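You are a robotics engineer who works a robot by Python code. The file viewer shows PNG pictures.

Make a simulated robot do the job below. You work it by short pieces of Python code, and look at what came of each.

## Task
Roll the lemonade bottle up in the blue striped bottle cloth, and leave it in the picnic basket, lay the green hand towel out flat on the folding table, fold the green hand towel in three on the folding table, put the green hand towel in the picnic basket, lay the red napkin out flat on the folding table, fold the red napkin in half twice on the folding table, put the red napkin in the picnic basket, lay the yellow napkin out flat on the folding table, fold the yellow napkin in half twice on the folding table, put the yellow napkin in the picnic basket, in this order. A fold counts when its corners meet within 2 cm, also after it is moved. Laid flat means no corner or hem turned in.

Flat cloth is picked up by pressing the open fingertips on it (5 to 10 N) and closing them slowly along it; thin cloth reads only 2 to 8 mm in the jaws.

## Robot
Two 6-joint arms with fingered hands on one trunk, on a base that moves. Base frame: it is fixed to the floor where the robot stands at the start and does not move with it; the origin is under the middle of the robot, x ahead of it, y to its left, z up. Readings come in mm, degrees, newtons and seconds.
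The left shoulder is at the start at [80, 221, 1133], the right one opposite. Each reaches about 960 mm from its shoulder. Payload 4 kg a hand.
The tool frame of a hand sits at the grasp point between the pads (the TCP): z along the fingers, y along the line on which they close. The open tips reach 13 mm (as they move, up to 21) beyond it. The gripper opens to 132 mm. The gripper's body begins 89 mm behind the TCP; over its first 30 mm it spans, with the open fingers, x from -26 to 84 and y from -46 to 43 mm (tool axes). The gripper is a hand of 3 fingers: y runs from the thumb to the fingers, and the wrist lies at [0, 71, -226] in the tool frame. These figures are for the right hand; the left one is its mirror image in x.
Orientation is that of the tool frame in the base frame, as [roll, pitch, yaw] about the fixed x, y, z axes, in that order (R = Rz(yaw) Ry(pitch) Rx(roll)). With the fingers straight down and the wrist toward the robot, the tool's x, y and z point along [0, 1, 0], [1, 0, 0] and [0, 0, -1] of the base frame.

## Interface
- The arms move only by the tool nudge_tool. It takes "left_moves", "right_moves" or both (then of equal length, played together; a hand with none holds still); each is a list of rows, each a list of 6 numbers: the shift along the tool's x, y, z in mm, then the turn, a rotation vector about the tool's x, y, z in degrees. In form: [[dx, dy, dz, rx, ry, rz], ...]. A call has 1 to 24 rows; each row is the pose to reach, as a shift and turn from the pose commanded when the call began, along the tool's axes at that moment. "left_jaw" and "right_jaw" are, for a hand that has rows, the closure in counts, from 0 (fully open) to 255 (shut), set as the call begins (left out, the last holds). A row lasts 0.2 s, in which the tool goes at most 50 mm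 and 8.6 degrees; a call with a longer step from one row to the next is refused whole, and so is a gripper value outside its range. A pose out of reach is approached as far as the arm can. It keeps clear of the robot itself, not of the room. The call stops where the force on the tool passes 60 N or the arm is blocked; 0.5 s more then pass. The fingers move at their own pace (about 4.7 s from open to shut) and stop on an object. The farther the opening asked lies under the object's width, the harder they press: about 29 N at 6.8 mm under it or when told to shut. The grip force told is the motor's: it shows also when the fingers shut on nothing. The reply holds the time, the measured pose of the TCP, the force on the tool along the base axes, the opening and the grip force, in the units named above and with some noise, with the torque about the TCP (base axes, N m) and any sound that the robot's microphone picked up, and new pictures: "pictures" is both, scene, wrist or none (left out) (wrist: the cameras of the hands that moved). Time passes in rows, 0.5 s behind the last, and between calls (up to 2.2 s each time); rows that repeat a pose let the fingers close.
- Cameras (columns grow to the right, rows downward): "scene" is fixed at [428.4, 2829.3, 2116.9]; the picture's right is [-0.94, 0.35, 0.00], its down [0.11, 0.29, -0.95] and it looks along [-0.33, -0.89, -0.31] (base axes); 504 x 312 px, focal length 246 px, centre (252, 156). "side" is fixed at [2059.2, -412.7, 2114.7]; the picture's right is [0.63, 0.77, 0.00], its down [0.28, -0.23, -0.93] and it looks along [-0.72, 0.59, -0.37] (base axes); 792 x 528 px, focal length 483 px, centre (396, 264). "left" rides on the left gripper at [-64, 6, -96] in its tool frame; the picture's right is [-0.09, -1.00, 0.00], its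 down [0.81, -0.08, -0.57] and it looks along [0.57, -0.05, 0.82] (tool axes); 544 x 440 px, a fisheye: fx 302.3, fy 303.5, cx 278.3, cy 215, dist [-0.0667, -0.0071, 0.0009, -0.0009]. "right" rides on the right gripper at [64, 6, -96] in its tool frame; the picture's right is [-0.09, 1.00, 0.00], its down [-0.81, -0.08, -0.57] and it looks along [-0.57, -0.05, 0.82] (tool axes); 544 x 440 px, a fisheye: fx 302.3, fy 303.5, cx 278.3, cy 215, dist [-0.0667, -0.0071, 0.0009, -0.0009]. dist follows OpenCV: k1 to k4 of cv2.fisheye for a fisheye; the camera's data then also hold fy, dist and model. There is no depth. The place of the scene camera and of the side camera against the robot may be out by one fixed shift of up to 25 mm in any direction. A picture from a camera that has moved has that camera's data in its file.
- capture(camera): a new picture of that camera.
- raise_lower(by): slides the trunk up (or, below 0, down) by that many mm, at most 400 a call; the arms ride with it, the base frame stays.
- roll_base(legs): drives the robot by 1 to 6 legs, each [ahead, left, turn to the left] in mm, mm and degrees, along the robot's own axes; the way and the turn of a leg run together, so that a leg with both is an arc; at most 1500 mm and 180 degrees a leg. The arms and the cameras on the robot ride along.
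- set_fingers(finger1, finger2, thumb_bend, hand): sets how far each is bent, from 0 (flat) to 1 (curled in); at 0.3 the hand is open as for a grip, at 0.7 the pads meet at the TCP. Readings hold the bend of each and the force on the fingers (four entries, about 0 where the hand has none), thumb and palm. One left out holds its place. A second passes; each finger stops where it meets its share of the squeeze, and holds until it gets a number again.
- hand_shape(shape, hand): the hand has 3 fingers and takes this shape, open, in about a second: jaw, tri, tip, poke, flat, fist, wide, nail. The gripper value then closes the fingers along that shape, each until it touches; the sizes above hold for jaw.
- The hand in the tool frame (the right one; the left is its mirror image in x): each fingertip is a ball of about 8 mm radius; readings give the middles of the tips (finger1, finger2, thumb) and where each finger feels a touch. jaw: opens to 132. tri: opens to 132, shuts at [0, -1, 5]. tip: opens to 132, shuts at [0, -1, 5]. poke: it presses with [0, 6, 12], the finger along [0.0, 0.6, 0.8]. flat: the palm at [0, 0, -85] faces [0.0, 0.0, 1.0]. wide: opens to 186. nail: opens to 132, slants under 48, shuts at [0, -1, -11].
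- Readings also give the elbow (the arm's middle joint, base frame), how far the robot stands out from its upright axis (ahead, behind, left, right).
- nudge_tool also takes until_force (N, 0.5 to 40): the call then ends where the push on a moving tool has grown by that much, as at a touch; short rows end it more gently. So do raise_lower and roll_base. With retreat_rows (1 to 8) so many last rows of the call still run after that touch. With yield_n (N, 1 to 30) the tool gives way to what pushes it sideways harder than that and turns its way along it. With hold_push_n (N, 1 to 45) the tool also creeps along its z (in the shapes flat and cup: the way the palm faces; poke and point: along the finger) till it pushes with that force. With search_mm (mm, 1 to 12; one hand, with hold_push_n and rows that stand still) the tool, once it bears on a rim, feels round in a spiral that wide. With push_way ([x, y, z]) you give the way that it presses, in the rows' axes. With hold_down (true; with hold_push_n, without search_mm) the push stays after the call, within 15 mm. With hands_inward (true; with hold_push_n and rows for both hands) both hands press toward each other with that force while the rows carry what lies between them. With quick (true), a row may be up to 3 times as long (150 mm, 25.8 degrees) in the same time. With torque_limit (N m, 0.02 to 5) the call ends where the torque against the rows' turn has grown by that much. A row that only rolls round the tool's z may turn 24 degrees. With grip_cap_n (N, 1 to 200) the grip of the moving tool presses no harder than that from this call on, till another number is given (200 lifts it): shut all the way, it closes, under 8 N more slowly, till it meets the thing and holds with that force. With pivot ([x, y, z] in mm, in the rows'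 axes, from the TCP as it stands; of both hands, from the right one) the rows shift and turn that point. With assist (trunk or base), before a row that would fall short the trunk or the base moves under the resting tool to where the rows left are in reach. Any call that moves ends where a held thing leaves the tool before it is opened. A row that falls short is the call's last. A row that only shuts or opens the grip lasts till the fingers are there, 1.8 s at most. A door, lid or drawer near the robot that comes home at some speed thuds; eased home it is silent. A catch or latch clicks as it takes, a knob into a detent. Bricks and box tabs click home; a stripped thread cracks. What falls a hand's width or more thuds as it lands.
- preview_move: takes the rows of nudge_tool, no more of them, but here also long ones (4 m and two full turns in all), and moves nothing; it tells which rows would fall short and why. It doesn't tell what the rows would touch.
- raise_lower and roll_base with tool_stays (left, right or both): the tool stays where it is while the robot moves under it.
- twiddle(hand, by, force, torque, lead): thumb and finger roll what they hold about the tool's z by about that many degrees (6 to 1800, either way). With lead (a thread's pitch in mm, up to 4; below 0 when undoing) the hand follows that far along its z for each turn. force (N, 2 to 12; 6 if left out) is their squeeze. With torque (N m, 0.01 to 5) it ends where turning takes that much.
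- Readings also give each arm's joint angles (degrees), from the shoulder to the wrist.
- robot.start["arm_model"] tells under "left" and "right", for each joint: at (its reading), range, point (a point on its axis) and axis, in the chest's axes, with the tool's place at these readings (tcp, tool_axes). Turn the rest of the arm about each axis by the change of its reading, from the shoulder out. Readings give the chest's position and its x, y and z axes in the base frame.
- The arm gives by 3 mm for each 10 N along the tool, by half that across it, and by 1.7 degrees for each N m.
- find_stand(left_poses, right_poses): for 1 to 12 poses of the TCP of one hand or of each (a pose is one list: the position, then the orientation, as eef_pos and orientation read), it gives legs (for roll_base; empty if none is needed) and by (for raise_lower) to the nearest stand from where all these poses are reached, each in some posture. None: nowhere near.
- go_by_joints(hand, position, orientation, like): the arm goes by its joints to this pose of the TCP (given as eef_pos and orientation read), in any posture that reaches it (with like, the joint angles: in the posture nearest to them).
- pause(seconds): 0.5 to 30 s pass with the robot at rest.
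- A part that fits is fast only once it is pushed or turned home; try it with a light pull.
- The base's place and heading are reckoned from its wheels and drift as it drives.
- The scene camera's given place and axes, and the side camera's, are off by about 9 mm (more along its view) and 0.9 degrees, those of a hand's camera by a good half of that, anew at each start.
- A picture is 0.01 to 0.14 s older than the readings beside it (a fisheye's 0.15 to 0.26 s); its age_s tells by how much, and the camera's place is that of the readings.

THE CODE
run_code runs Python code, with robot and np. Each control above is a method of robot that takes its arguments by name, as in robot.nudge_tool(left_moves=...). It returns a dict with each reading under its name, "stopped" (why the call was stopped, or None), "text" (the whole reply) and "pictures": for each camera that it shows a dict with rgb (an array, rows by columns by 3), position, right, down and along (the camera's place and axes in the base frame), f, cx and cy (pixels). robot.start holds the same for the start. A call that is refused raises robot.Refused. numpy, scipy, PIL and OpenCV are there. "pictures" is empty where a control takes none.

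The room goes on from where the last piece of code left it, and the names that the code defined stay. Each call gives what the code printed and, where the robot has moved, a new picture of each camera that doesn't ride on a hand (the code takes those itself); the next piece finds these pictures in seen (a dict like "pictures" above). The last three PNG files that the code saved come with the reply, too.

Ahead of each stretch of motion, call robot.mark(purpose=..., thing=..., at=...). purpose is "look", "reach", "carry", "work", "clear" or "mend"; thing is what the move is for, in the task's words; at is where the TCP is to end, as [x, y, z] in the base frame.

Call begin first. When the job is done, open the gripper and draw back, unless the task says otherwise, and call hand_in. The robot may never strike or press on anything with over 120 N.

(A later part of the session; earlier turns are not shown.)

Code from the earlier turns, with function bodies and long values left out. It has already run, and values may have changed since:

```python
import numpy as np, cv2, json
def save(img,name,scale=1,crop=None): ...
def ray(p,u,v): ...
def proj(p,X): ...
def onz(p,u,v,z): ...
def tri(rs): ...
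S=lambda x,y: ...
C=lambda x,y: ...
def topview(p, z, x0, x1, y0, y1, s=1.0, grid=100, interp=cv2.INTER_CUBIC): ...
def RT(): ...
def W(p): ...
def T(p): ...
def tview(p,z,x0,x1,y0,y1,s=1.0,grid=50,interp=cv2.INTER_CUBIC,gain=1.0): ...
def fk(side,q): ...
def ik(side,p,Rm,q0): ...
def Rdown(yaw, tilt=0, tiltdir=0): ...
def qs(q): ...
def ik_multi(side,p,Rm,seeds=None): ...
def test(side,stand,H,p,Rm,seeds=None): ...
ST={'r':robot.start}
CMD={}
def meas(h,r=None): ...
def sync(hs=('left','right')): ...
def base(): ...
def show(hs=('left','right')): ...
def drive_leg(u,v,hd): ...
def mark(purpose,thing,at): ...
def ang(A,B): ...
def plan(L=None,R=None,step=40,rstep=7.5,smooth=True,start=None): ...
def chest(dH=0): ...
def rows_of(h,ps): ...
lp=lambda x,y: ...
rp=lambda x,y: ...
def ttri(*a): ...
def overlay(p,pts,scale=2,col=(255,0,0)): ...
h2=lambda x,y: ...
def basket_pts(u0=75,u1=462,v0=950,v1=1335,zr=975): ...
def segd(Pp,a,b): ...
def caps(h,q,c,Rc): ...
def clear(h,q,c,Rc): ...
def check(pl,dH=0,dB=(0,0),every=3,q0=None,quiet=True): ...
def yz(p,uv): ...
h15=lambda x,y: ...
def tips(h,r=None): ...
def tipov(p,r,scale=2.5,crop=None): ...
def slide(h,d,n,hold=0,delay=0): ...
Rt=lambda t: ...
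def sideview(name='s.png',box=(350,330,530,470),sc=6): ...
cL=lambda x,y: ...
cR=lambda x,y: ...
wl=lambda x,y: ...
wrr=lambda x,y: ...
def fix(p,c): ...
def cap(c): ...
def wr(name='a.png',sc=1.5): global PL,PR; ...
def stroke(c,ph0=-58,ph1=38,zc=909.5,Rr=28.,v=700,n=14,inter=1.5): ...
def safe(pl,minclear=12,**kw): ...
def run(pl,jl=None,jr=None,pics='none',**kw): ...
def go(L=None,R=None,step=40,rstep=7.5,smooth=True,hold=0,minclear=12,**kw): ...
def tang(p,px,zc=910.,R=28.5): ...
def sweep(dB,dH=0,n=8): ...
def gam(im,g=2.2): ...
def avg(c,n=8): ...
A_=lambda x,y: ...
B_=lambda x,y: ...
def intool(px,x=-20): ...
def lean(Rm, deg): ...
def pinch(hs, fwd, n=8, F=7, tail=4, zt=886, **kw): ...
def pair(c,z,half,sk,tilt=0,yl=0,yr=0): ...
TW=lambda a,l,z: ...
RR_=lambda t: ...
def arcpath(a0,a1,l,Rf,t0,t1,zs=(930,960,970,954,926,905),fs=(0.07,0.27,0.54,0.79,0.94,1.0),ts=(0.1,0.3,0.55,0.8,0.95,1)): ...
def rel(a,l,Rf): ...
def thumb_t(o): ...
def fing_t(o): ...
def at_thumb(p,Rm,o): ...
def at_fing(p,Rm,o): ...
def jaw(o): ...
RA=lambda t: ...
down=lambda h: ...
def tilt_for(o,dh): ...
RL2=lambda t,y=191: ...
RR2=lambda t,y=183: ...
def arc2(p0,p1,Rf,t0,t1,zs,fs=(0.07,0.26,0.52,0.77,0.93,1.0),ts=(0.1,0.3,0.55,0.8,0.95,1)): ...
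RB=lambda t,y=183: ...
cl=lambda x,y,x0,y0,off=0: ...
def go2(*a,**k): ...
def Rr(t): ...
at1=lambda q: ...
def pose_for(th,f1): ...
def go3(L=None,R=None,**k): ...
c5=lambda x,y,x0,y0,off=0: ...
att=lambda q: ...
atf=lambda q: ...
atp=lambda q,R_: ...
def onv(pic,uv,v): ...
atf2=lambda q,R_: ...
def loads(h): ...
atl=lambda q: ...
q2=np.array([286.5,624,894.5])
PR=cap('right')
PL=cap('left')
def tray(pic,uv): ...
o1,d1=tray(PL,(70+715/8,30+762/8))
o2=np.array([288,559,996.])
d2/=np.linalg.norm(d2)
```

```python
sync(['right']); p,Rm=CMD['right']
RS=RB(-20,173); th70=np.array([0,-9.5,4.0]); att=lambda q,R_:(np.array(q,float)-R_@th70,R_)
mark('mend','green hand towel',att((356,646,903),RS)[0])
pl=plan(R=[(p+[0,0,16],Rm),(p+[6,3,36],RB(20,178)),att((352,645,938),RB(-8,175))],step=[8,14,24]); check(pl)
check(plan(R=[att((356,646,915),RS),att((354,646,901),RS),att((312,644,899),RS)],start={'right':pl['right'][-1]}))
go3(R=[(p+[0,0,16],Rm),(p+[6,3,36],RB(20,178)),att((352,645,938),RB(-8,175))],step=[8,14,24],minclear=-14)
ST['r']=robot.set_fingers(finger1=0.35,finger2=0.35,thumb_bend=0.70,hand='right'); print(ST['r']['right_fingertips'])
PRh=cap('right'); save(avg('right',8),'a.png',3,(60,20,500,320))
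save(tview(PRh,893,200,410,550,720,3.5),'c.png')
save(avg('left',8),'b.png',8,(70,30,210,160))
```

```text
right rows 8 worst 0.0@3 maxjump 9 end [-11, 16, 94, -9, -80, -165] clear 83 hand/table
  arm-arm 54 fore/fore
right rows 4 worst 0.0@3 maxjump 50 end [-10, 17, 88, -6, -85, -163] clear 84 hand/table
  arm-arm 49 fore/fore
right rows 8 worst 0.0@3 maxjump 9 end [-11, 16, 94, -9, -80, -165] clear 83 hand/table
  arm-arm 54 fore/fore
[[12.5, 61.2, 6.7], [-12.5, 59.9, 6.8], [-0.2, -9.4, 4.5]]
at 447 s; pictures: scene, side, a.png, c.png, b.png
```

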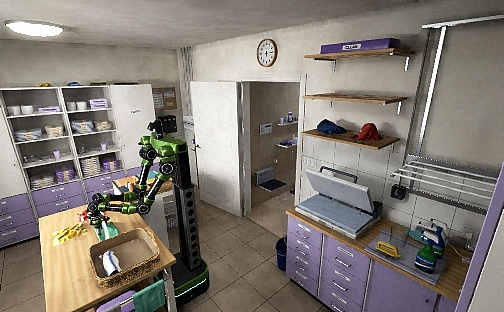

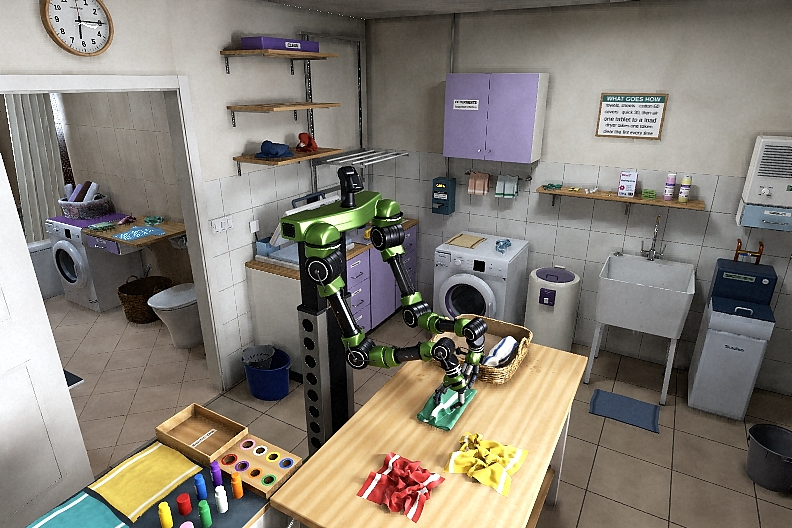

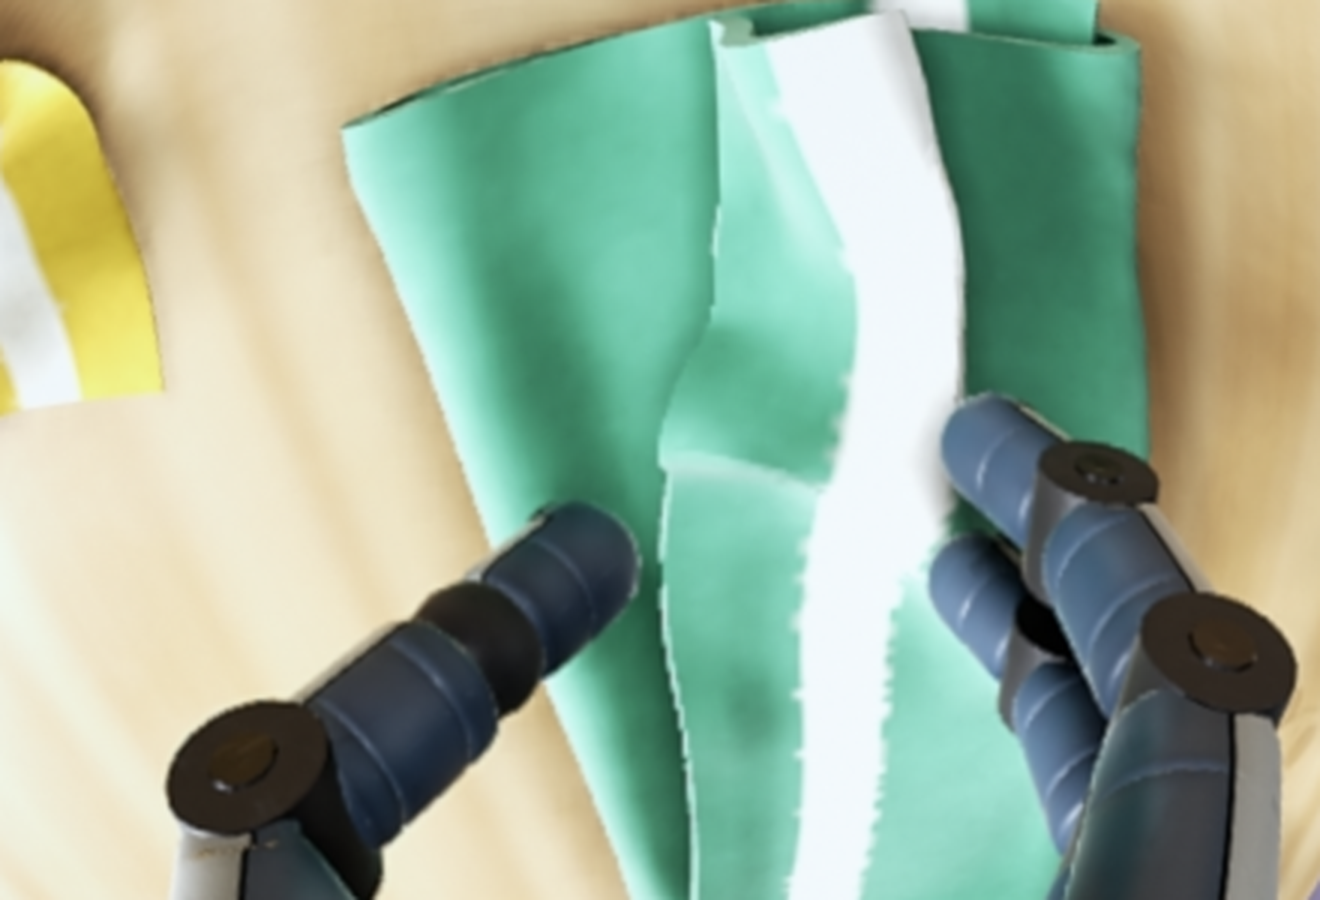

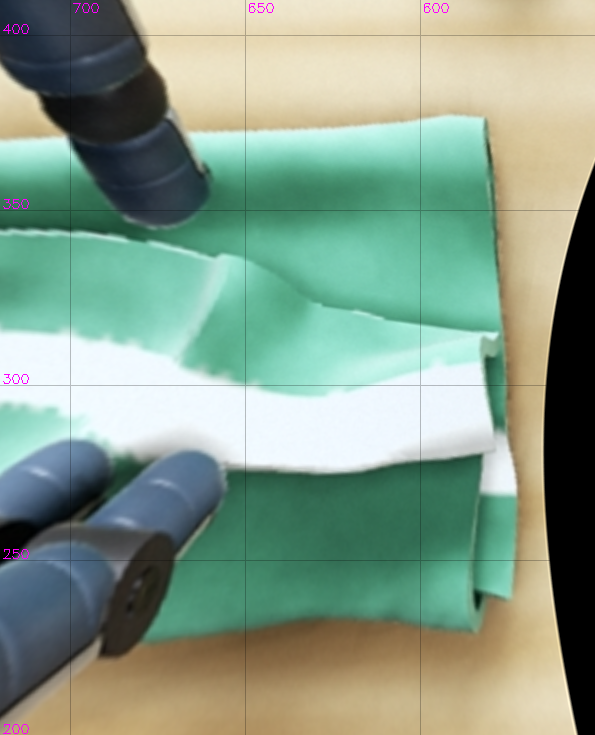

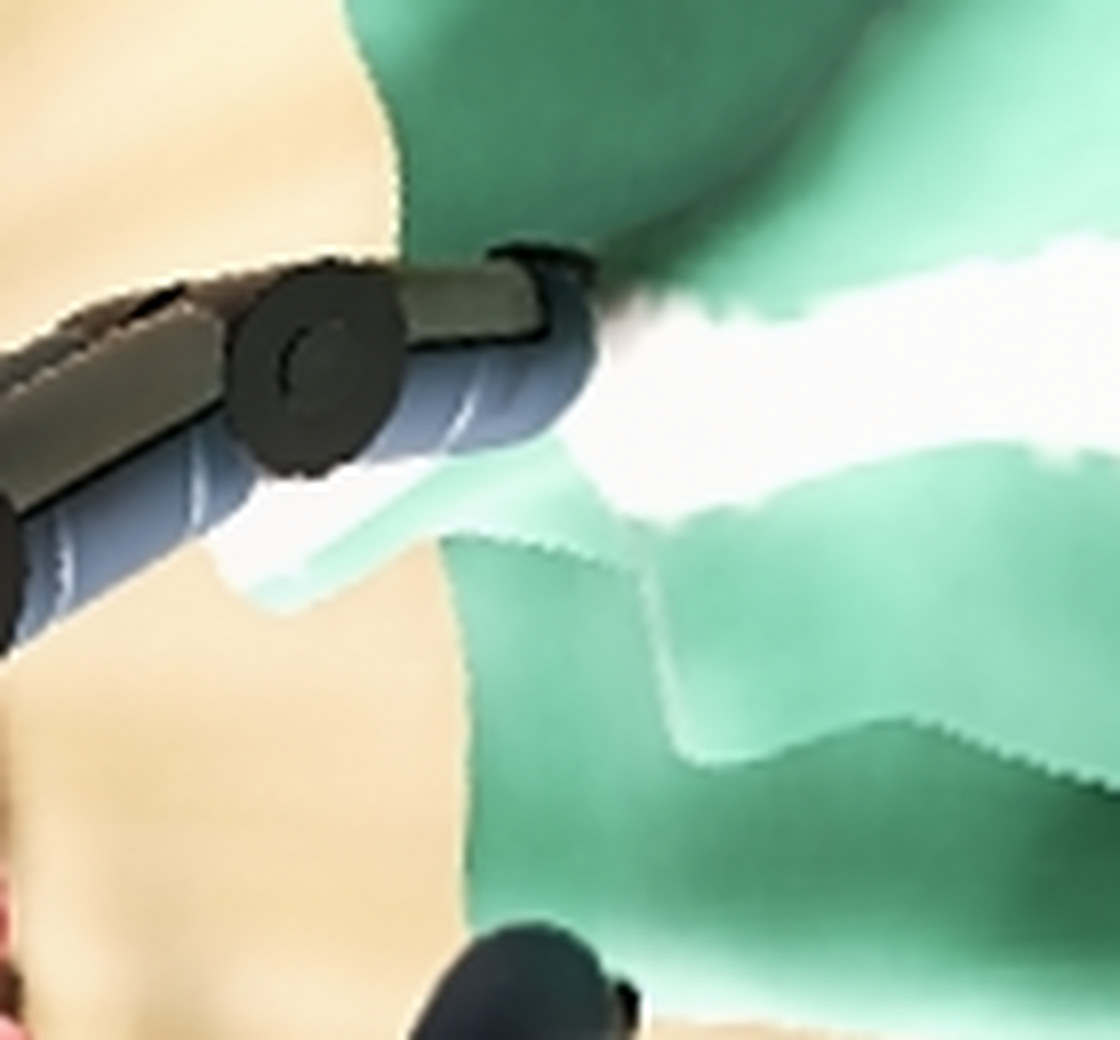

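```python
PL=cap('left')
cr=ttri((PRh,(281.7,173.3)),(PL,(70+705/8,30+765/8))); print(cr)
th70=np.array(ST['r']['right_fingertips'][2]); vc=cr[0][1]+1
mark('mend','green hand towel',att((316,vc,900),RS)[0])
go3(R=[att((356,vc,918),RB(-17,173)),att((353,vc,902),RS),att((338,vc,899.8),RS),att((318,vc,899.8),RS)],step=[12,7,7,7],minclear=-14); show(['right']); print(tips('right'))
save(avg('right',8),'a.png',3,(60,20,500,320))
save(avg('left',8),'b.png',8,(70,30,210,160))
PR=cap('right');save(tview(PR,893,200,410,550,720,3.5),'c.png')
```

```text
(array([337. , 646.7, 911.1]), array([0., 0.]))
right rows 9 worst 0.0@1 maxjump 7 end [-10, 18, 87, -6, -85, -163] clear 85 hand/table
  arm-arm 50 fore/fore
right p [311.3 648.2 906.1] z [-0.34, 0.04, -0.94] yaw 173 F [0.2 0.3 1.1] open 60.6 grip 0.1 ff [0.0, 0.0, 0.0, 0.1, 0.0, 0.0] q [-10, 17, 87, -6, -85, -163]
  >> ["right joints allow a turn about the tool's z of: [70.0, -10.0]", 'stops so far: 1']
[[246.6 644.3 924. ]
 [250.6 667.5 923.2]
 [318.6 647.5 898.7]]
at 449 s; pictures: scene, side, a.png, b.png, c.png
```

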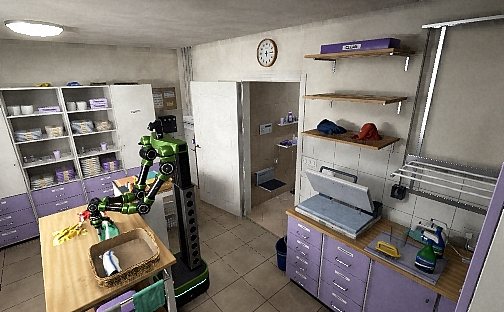

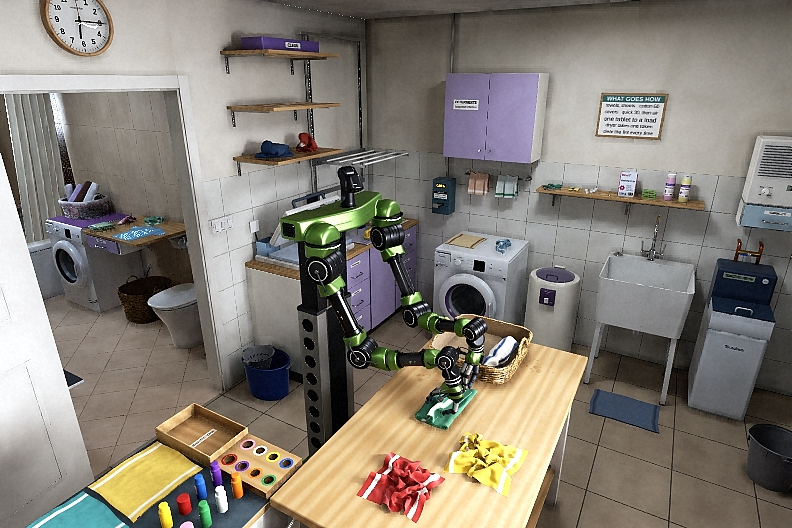

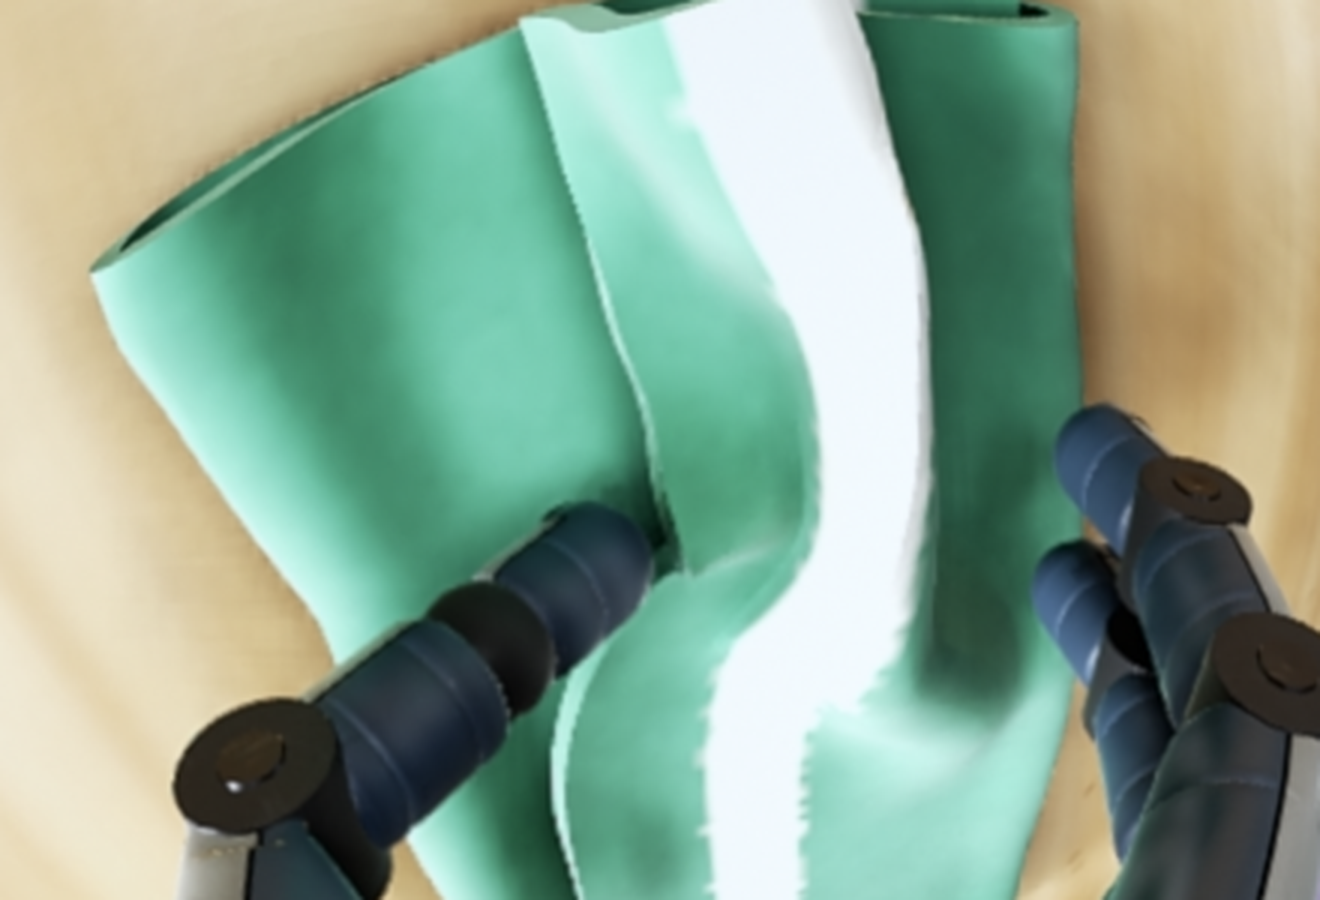

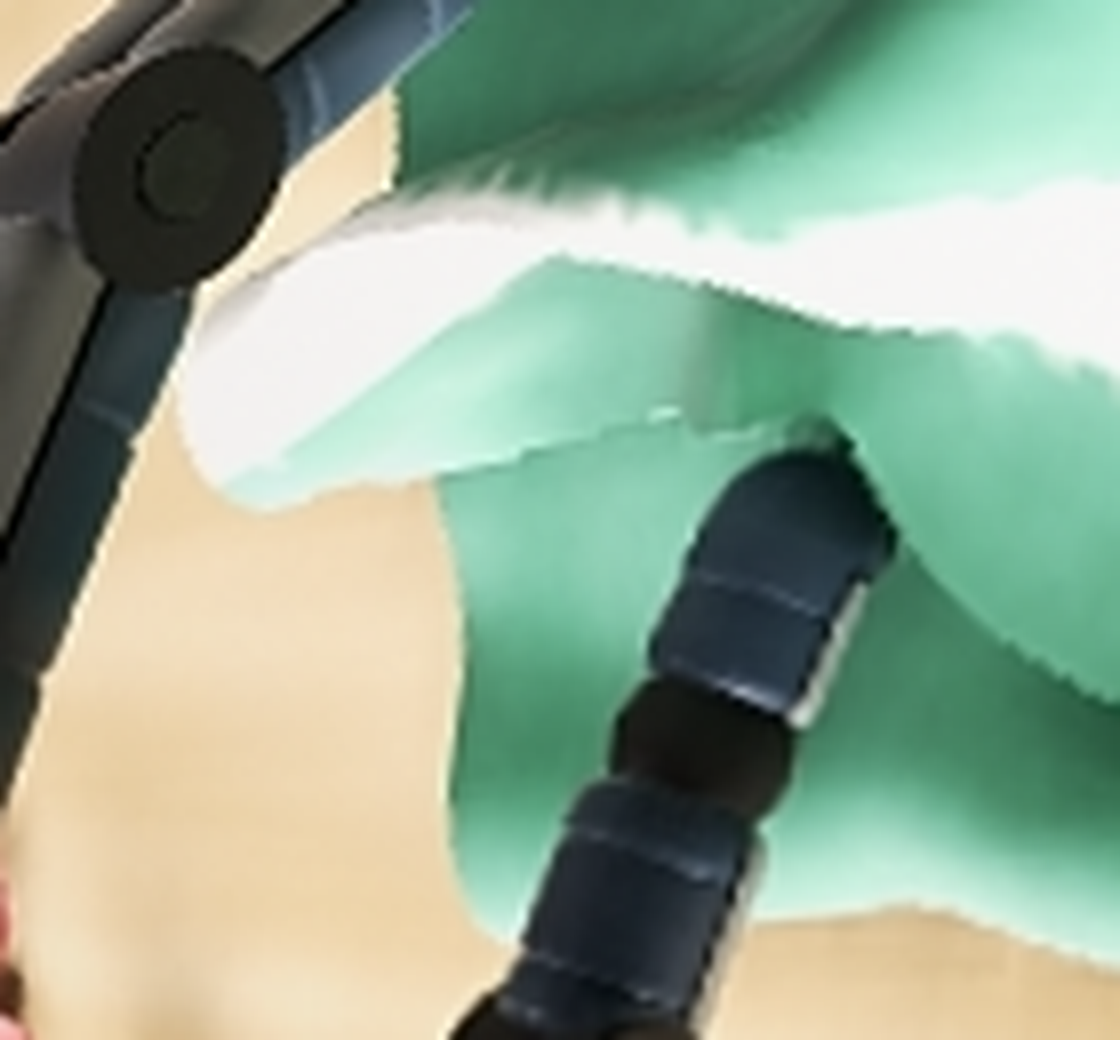

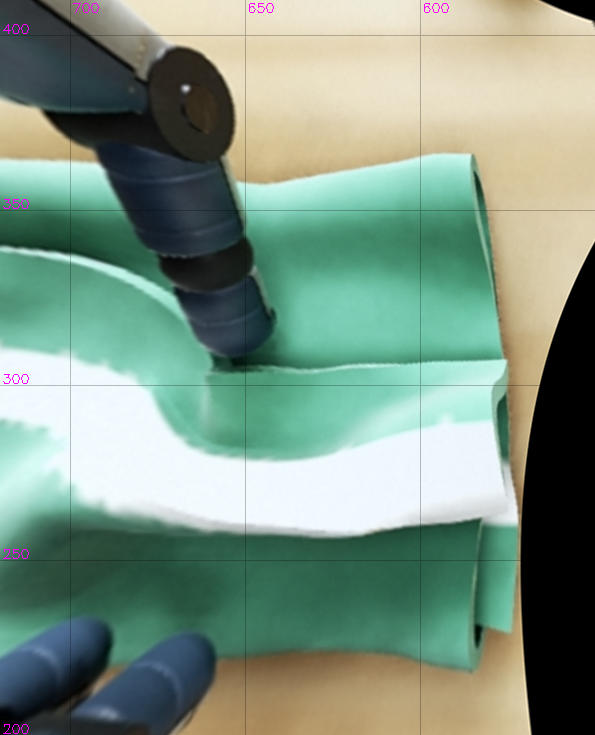

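```python
sync(['right']); p,Rm=CMD['right']; fm=np.array([0,11.2,5.2])
mark('mend','green hand towel',[254,620,902])
go3(R=[(p+[1,0,14],Rm),(p+[-8,-8,38],RB(-5,175)),atf2((246,620,936),RB(18,178))],step=[7,14,22],minclear=-14)
ST['r']=robot.set_fingers(finger1=0.68,finger2=0.68,thumb_bend=0.555,hand='right'); print(ST['r']['right_fingertips'])
PRh=cap('right'); save(tview(PRh,893,200,410,550,720,3.5),'c.png')
save(avg('right',8),'a.png',4,(60,20,460,280))
```

```text
right rows 8 worst 0.0@6 maxjump 9 end [-13, -13, 122, -17, -52, -161] clear 89 hand/table
  arm-arm 55 fore/fore
[[12.2, 13.0, 6.0], [-12.0, 13.1, 4.9], [0.5, -34.2, 4.3]]
at 452 s; pictures: scene, side, c.png, a.png
```

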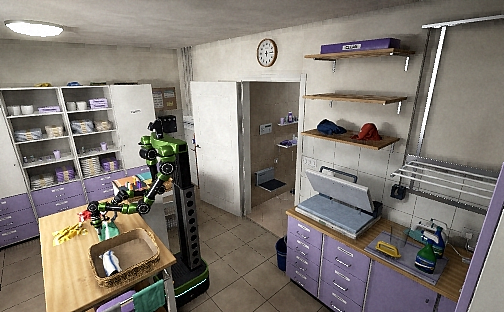

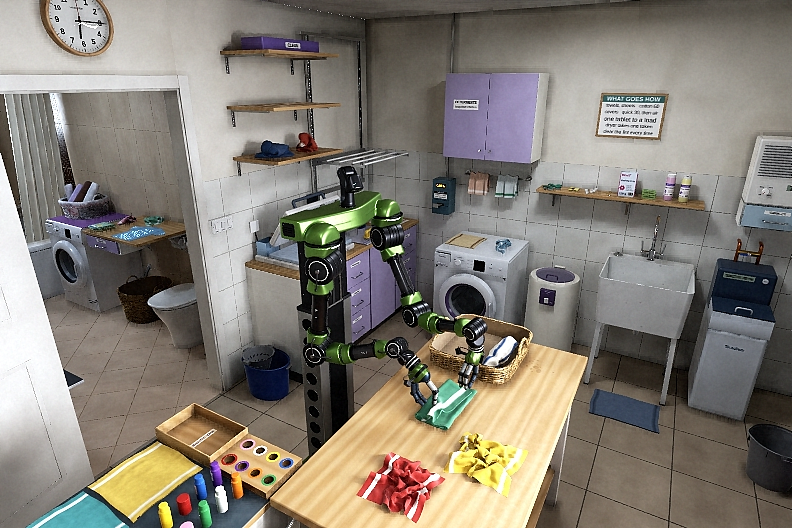

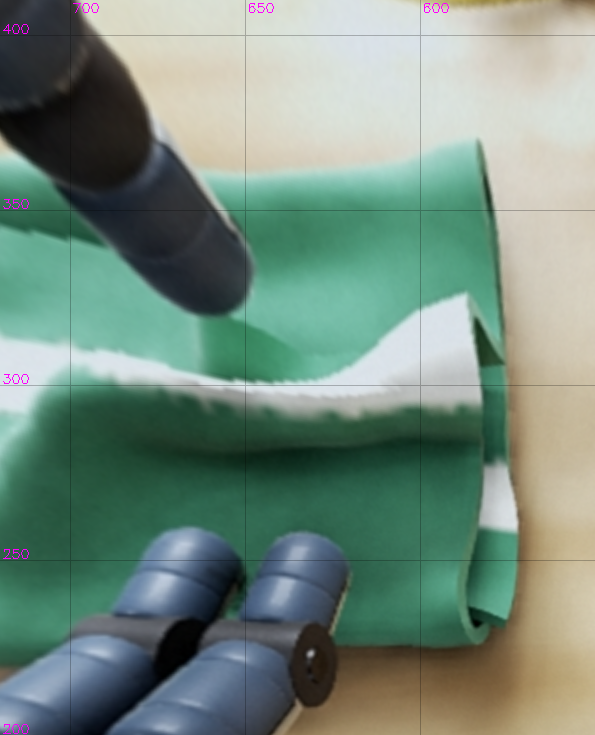

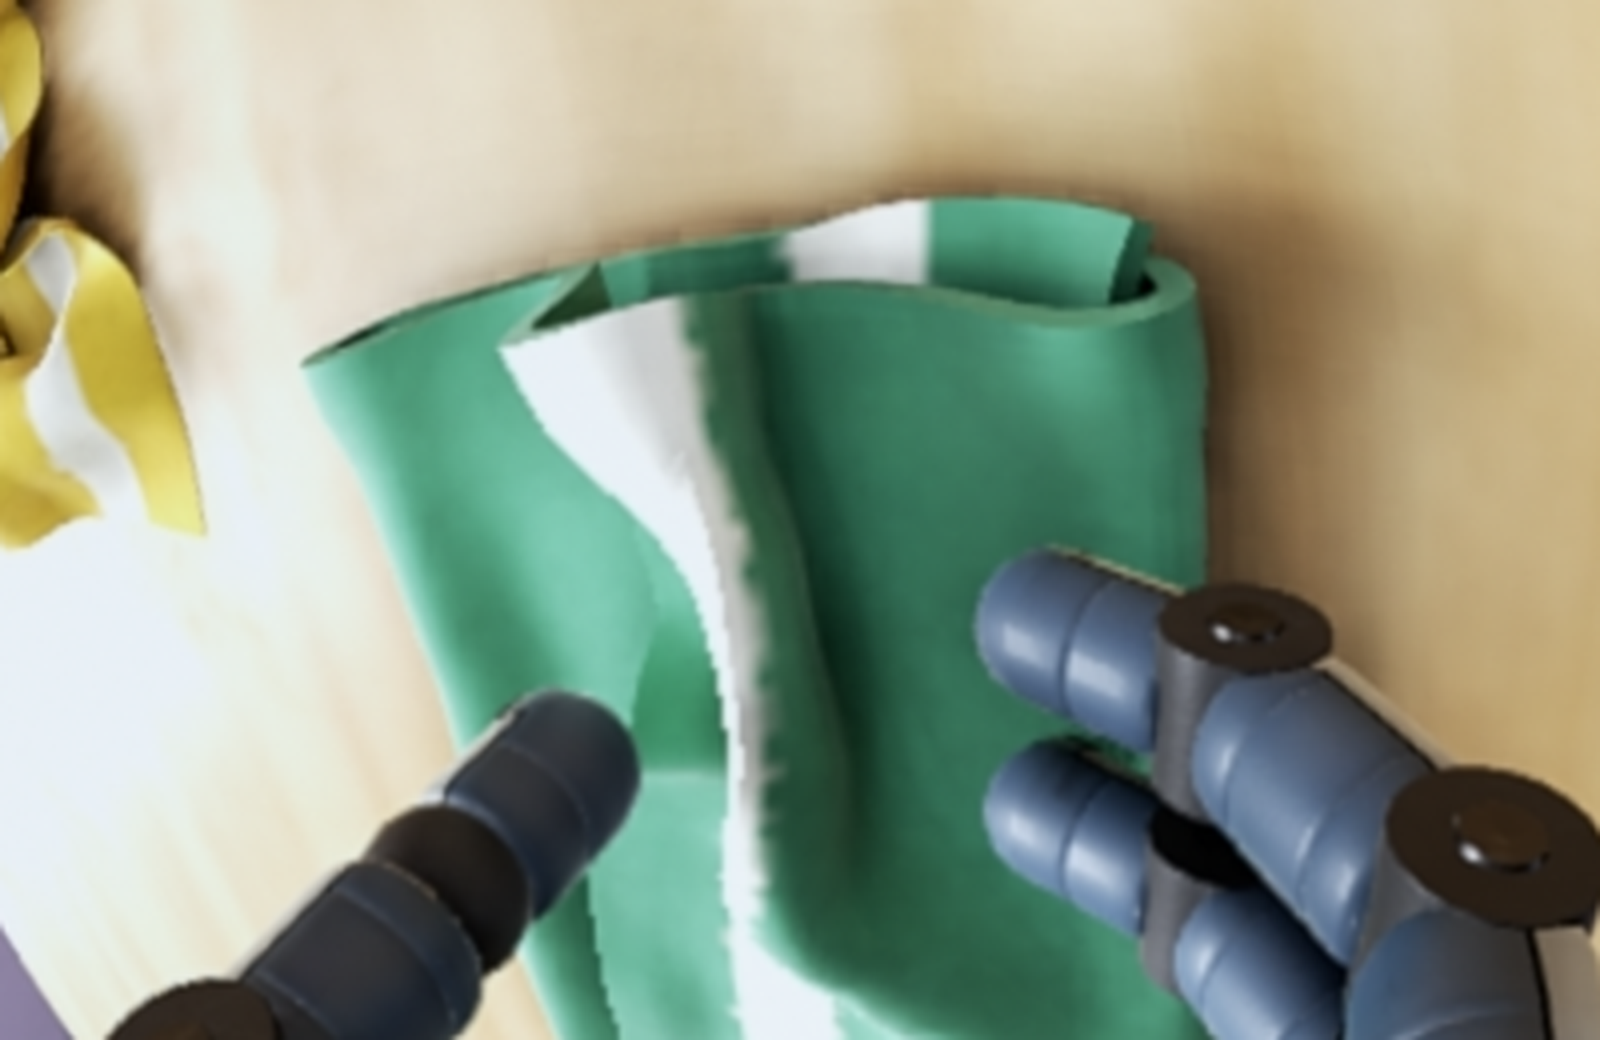

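```python
fm=np.array([0,12.6,5.2])
mark('mend','green hand towel',[258,620,901])
go3(R=[atf2((245.5,620,926),RB(4,178)),atf2((245.5,620,905),RB(1,178)),atf2((245.5,620,893.5),RB(0.7,178))],step=[8,7,4],minclear=-14); show(['right']); print(tips('right'))
save(avg('right',8),'a.png',4,(60,50,460,280))
save(avg('left',8),'b.png',8,(70,10,210,140))
```

```text
right rows 8 worst 0.0@5 maxjump 9 end [-10, -4, 110, -9, -67, -167] clear 84 hand/table
  arm-arm 122 fore/fore
right p [258.  619.8 902.4] z [0.02, 0.0, -1.0] yaw 178 F [-2.  -1.2  7.7] open 31.3 grip 0.1 ff [0.0, 0.0, 0.1, 0.0, 0.0, 0.0] q [-10, -4, 111, -9, -67, -166]
  >> ["right joints allow a turn about the tool's z of: [90.0, 0.0]", 'stops so far: 1']
[[246.6 608.2 897.6]
 [247.4 632.4 896.7]
 [292.2 618.  898.6]]
at 455 s; pictures: scene, side, a.png, b.png
```

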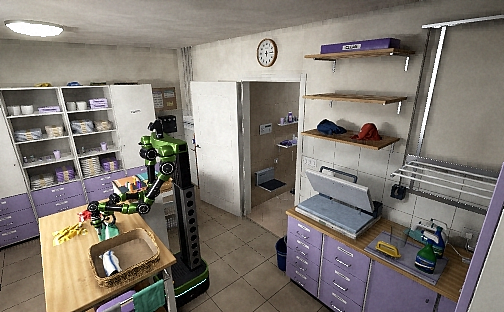

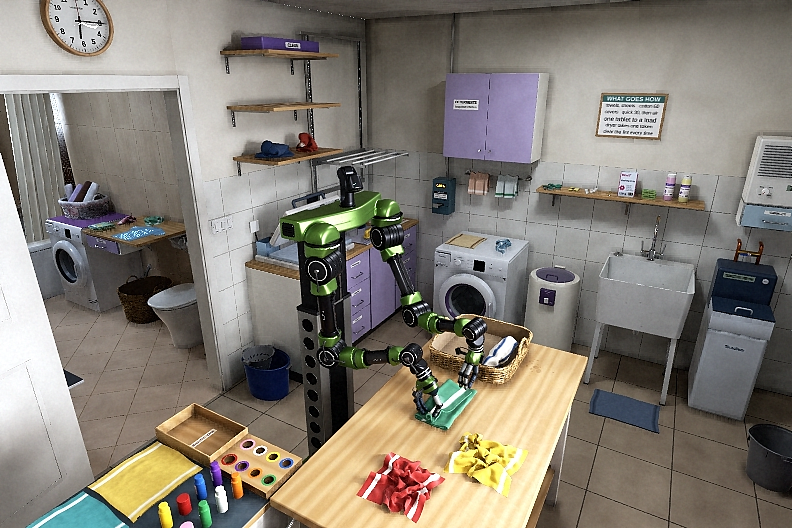

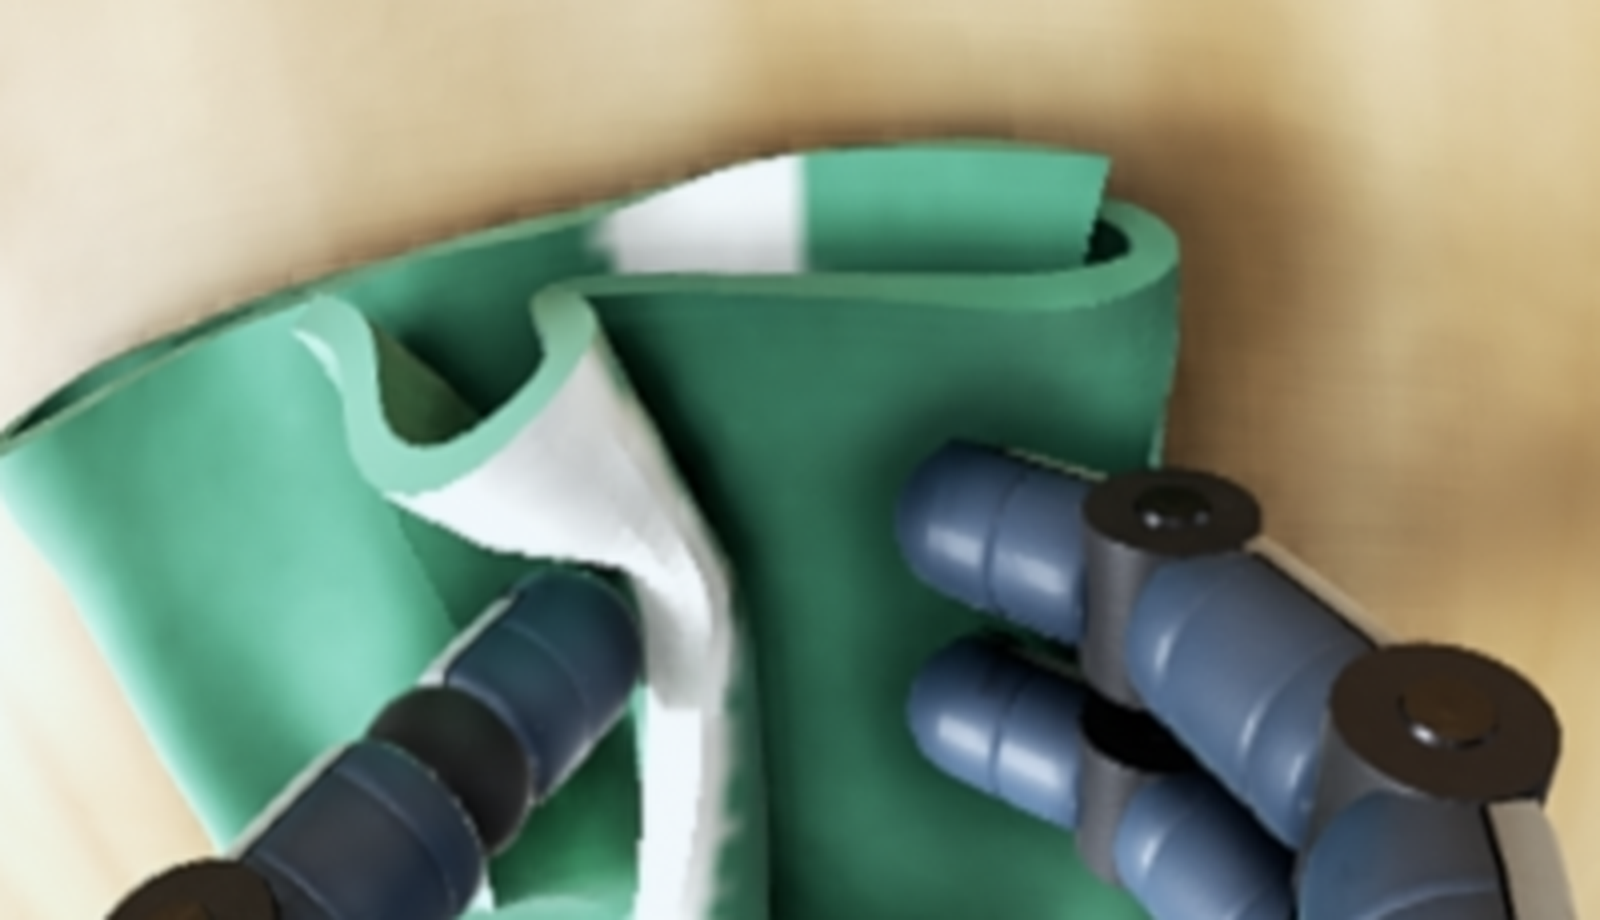

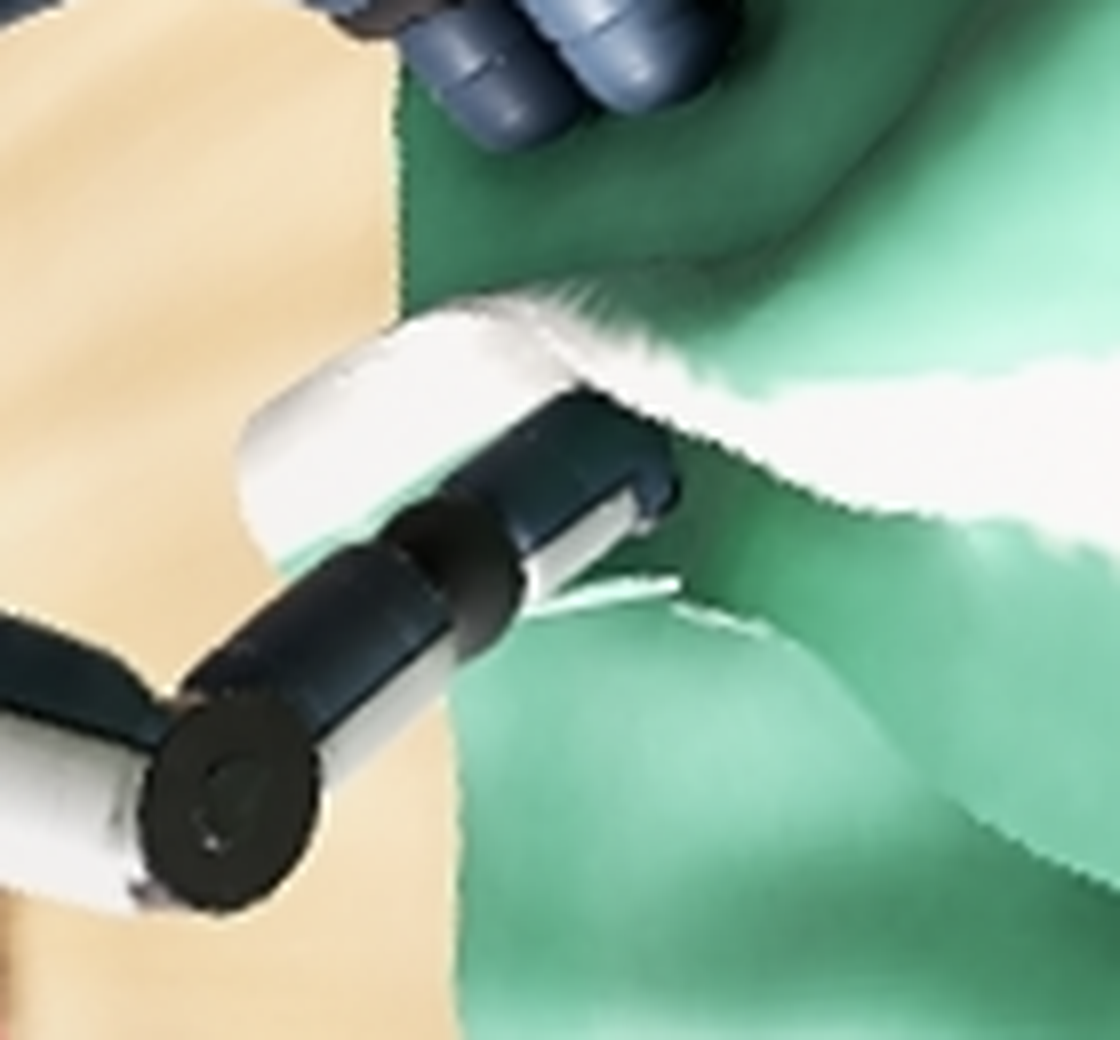

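```python
ST['r']=robot.set_fingers(finger1=0.68,finger2=0.68,thumb_bend=0.35,hand='right'); show(['right']); print(tips('right'))
save(avg('right',8),'a.png',4,(40,50,460,280))
save(avg('left',8),'b.png',8,(70,10,210,140))
PR=cap('right');save(tview(PR,893,200,410,550,720,3.5),'c.png')
```

```text
right p [257.5 619.6 901.7] z [0.01, 0.0, -1.0] yaw 178 F [-1.9 -0.2  7.2] open 62.6 grip 0.1 ff [0.1, 0.0, 0.0, 0.0, 0.1, 0.0] q [-10, -4, 111, -9, -67, -166]
  >> ['stops so far: 1']
[[246.1 608.1 896.9]
 [248.4 632.6 896.4]
 [324.1 617.4 898.8]]
at 456 s; pictures: scene, side, a.png, b.png, c.png
```

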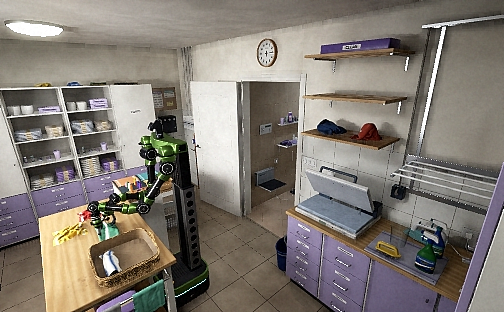

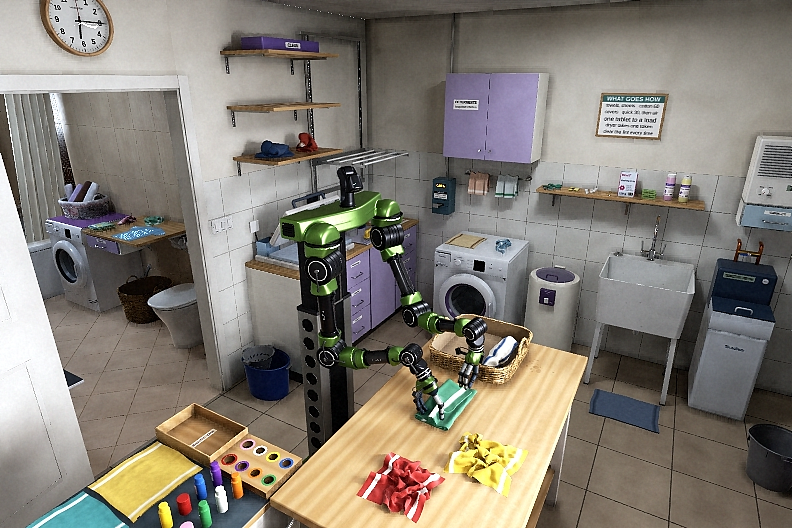

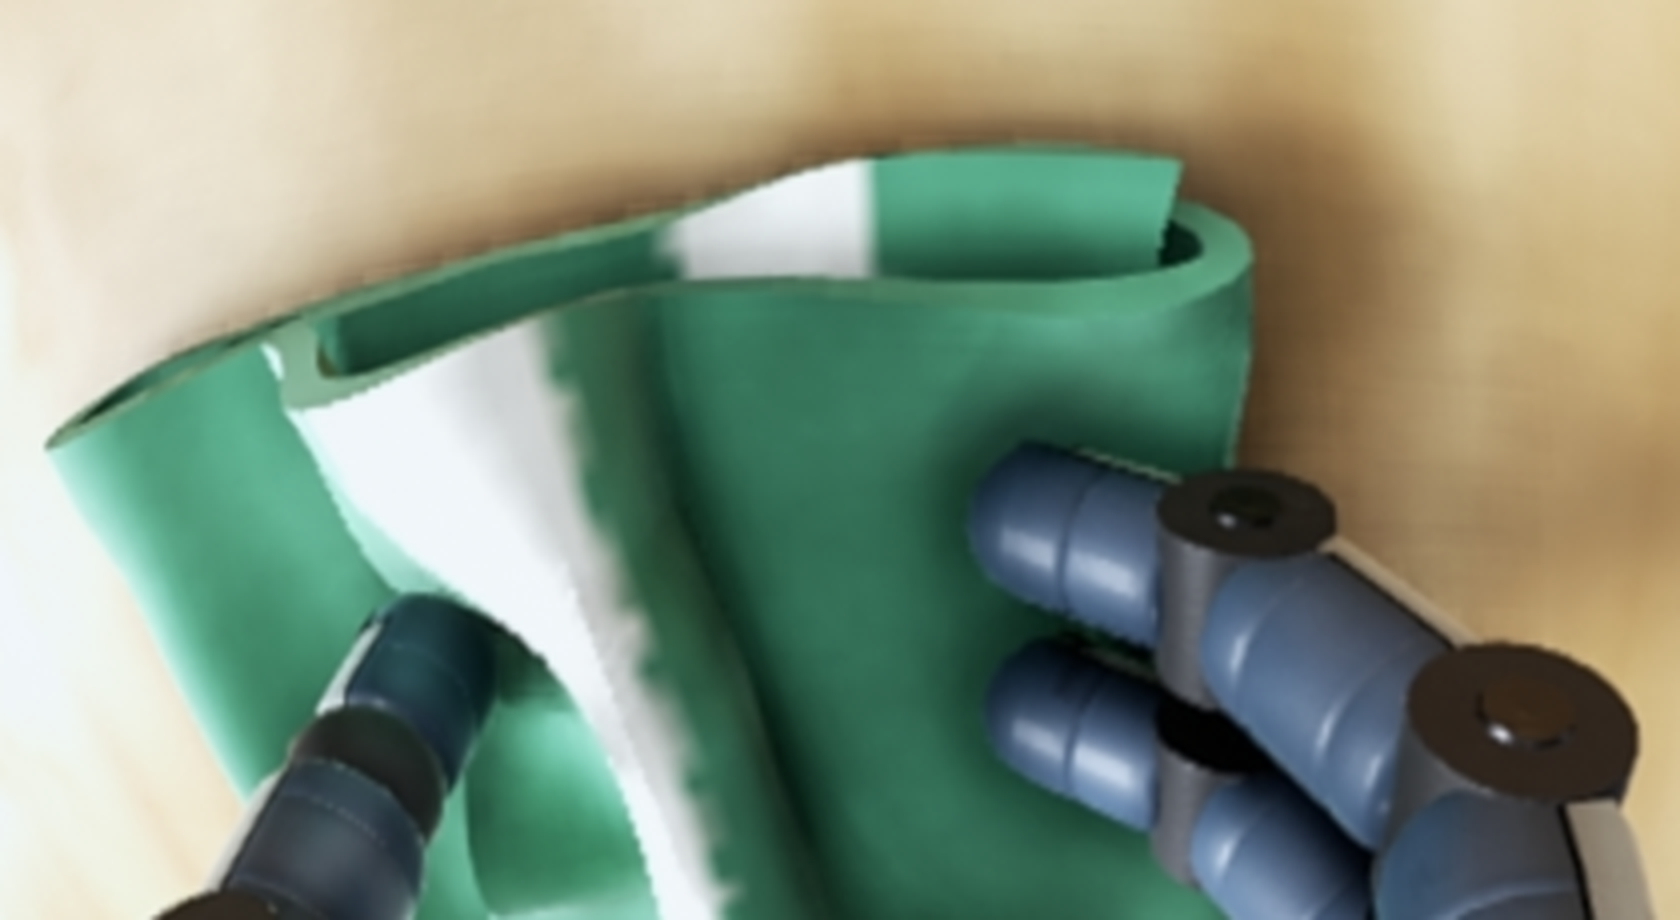

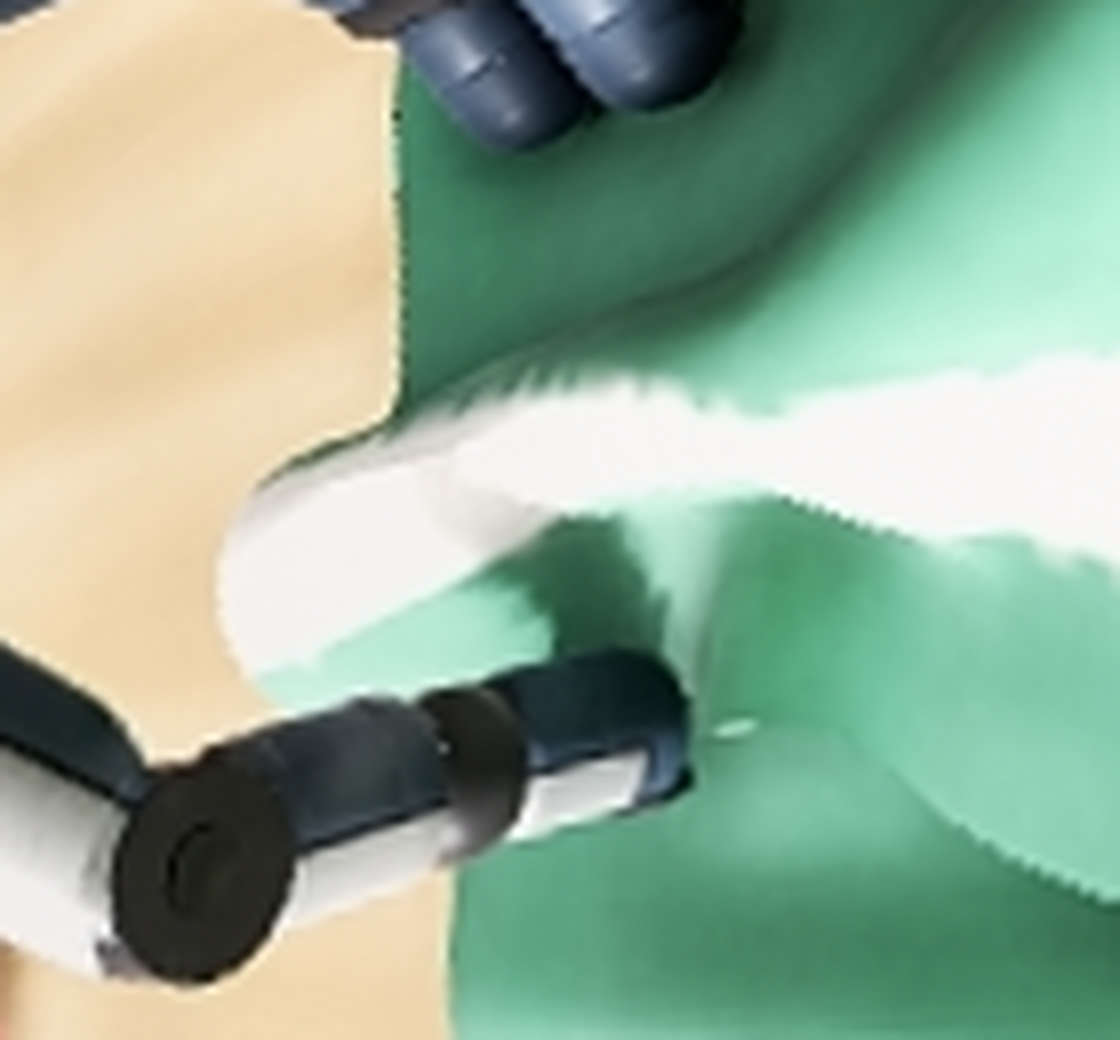

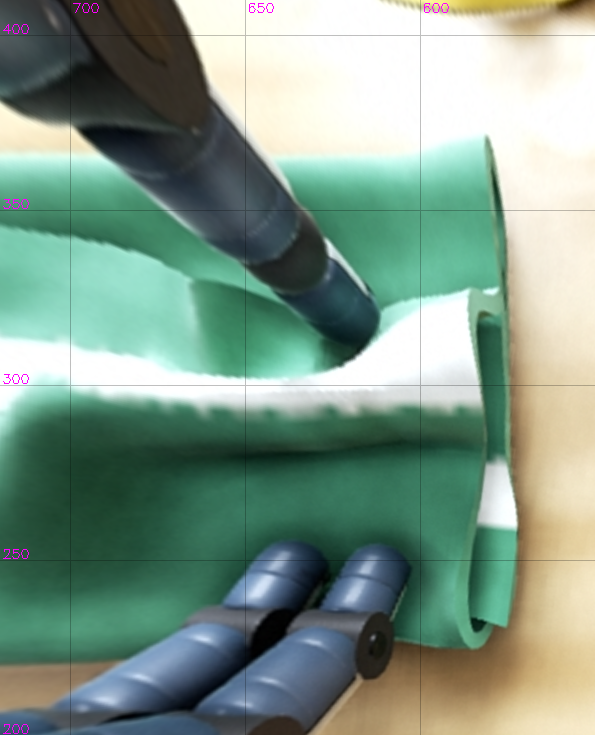

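```python
sync(['right']); p,Rm=CMD['right']
mark('mend','green hand towel',[340,585,930])
go3(R=[(p+[0,0,14],Rm),(p+[12,-6,36],RB(2,178)),((338,585,938),RB(3,179))],step=[7,14,24],minclear=-14)
ST['r']=robot.set_fingers(finger1=0.26,finger2=0.49,thumb_bend=0.42,hand='right'); print(ST['r']['right_fingertips'],tips('right')); show(['right'])
PRh=cap('right'); save(tview(PRh,890,200,410,540,680,4.5,grid=20),'c.png')
save(avg('right',8),'a.png',3,(40,60,520,340))
```

```text
right rows 7 worst 10.6@6 maxjump 5 end [-5, 7, 103, -6, -68, -172] clear 92 hand/table
  arm-arm 121 fore/fore
Traceback (most recent call last):
  File "code179", line 4, in <module>
    go3(R=[(p+[0,0,14],Rm),(p+[12,-6,36],RB(2,178)),((338,585,938),RB(3,179))],step=[7,14,24],minclear=-14)
    ~~~^^^^^^^^^^^^^^^^^^^^^^^^^^^^^^^^^^^^^^^^^^^^^^^^^^^^^^^^^^^^^^^^^^^^^^^^^^^^^^^^^^^^^^^^^^^^^^^^^^^^
  File "code107", line 5, in go3
    try: return go(L,R,**k)
                ~~^^^^^^^^^
  File "code32", line 33, in go
    return run(safe(pl,minclear),**kw)
               ~~~~^^^^^^^^^^^^^
  File "code32", line 11, in safe
    if float(w[w.index('worst')+1].split('@')[0])>2.5 or float(w[w.index('clear')+1])<minclear or float(w[w.index('maxjump')+1])>28: raise RuntimeError('plan not ok')
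                                                                                                                                     ^^^^^^^^^^^^^^^^^^^^^^^^^^^^^^^^^
RuntimeError: plan not ok
at 456 s; pictures: none, as the robot has not moved
```

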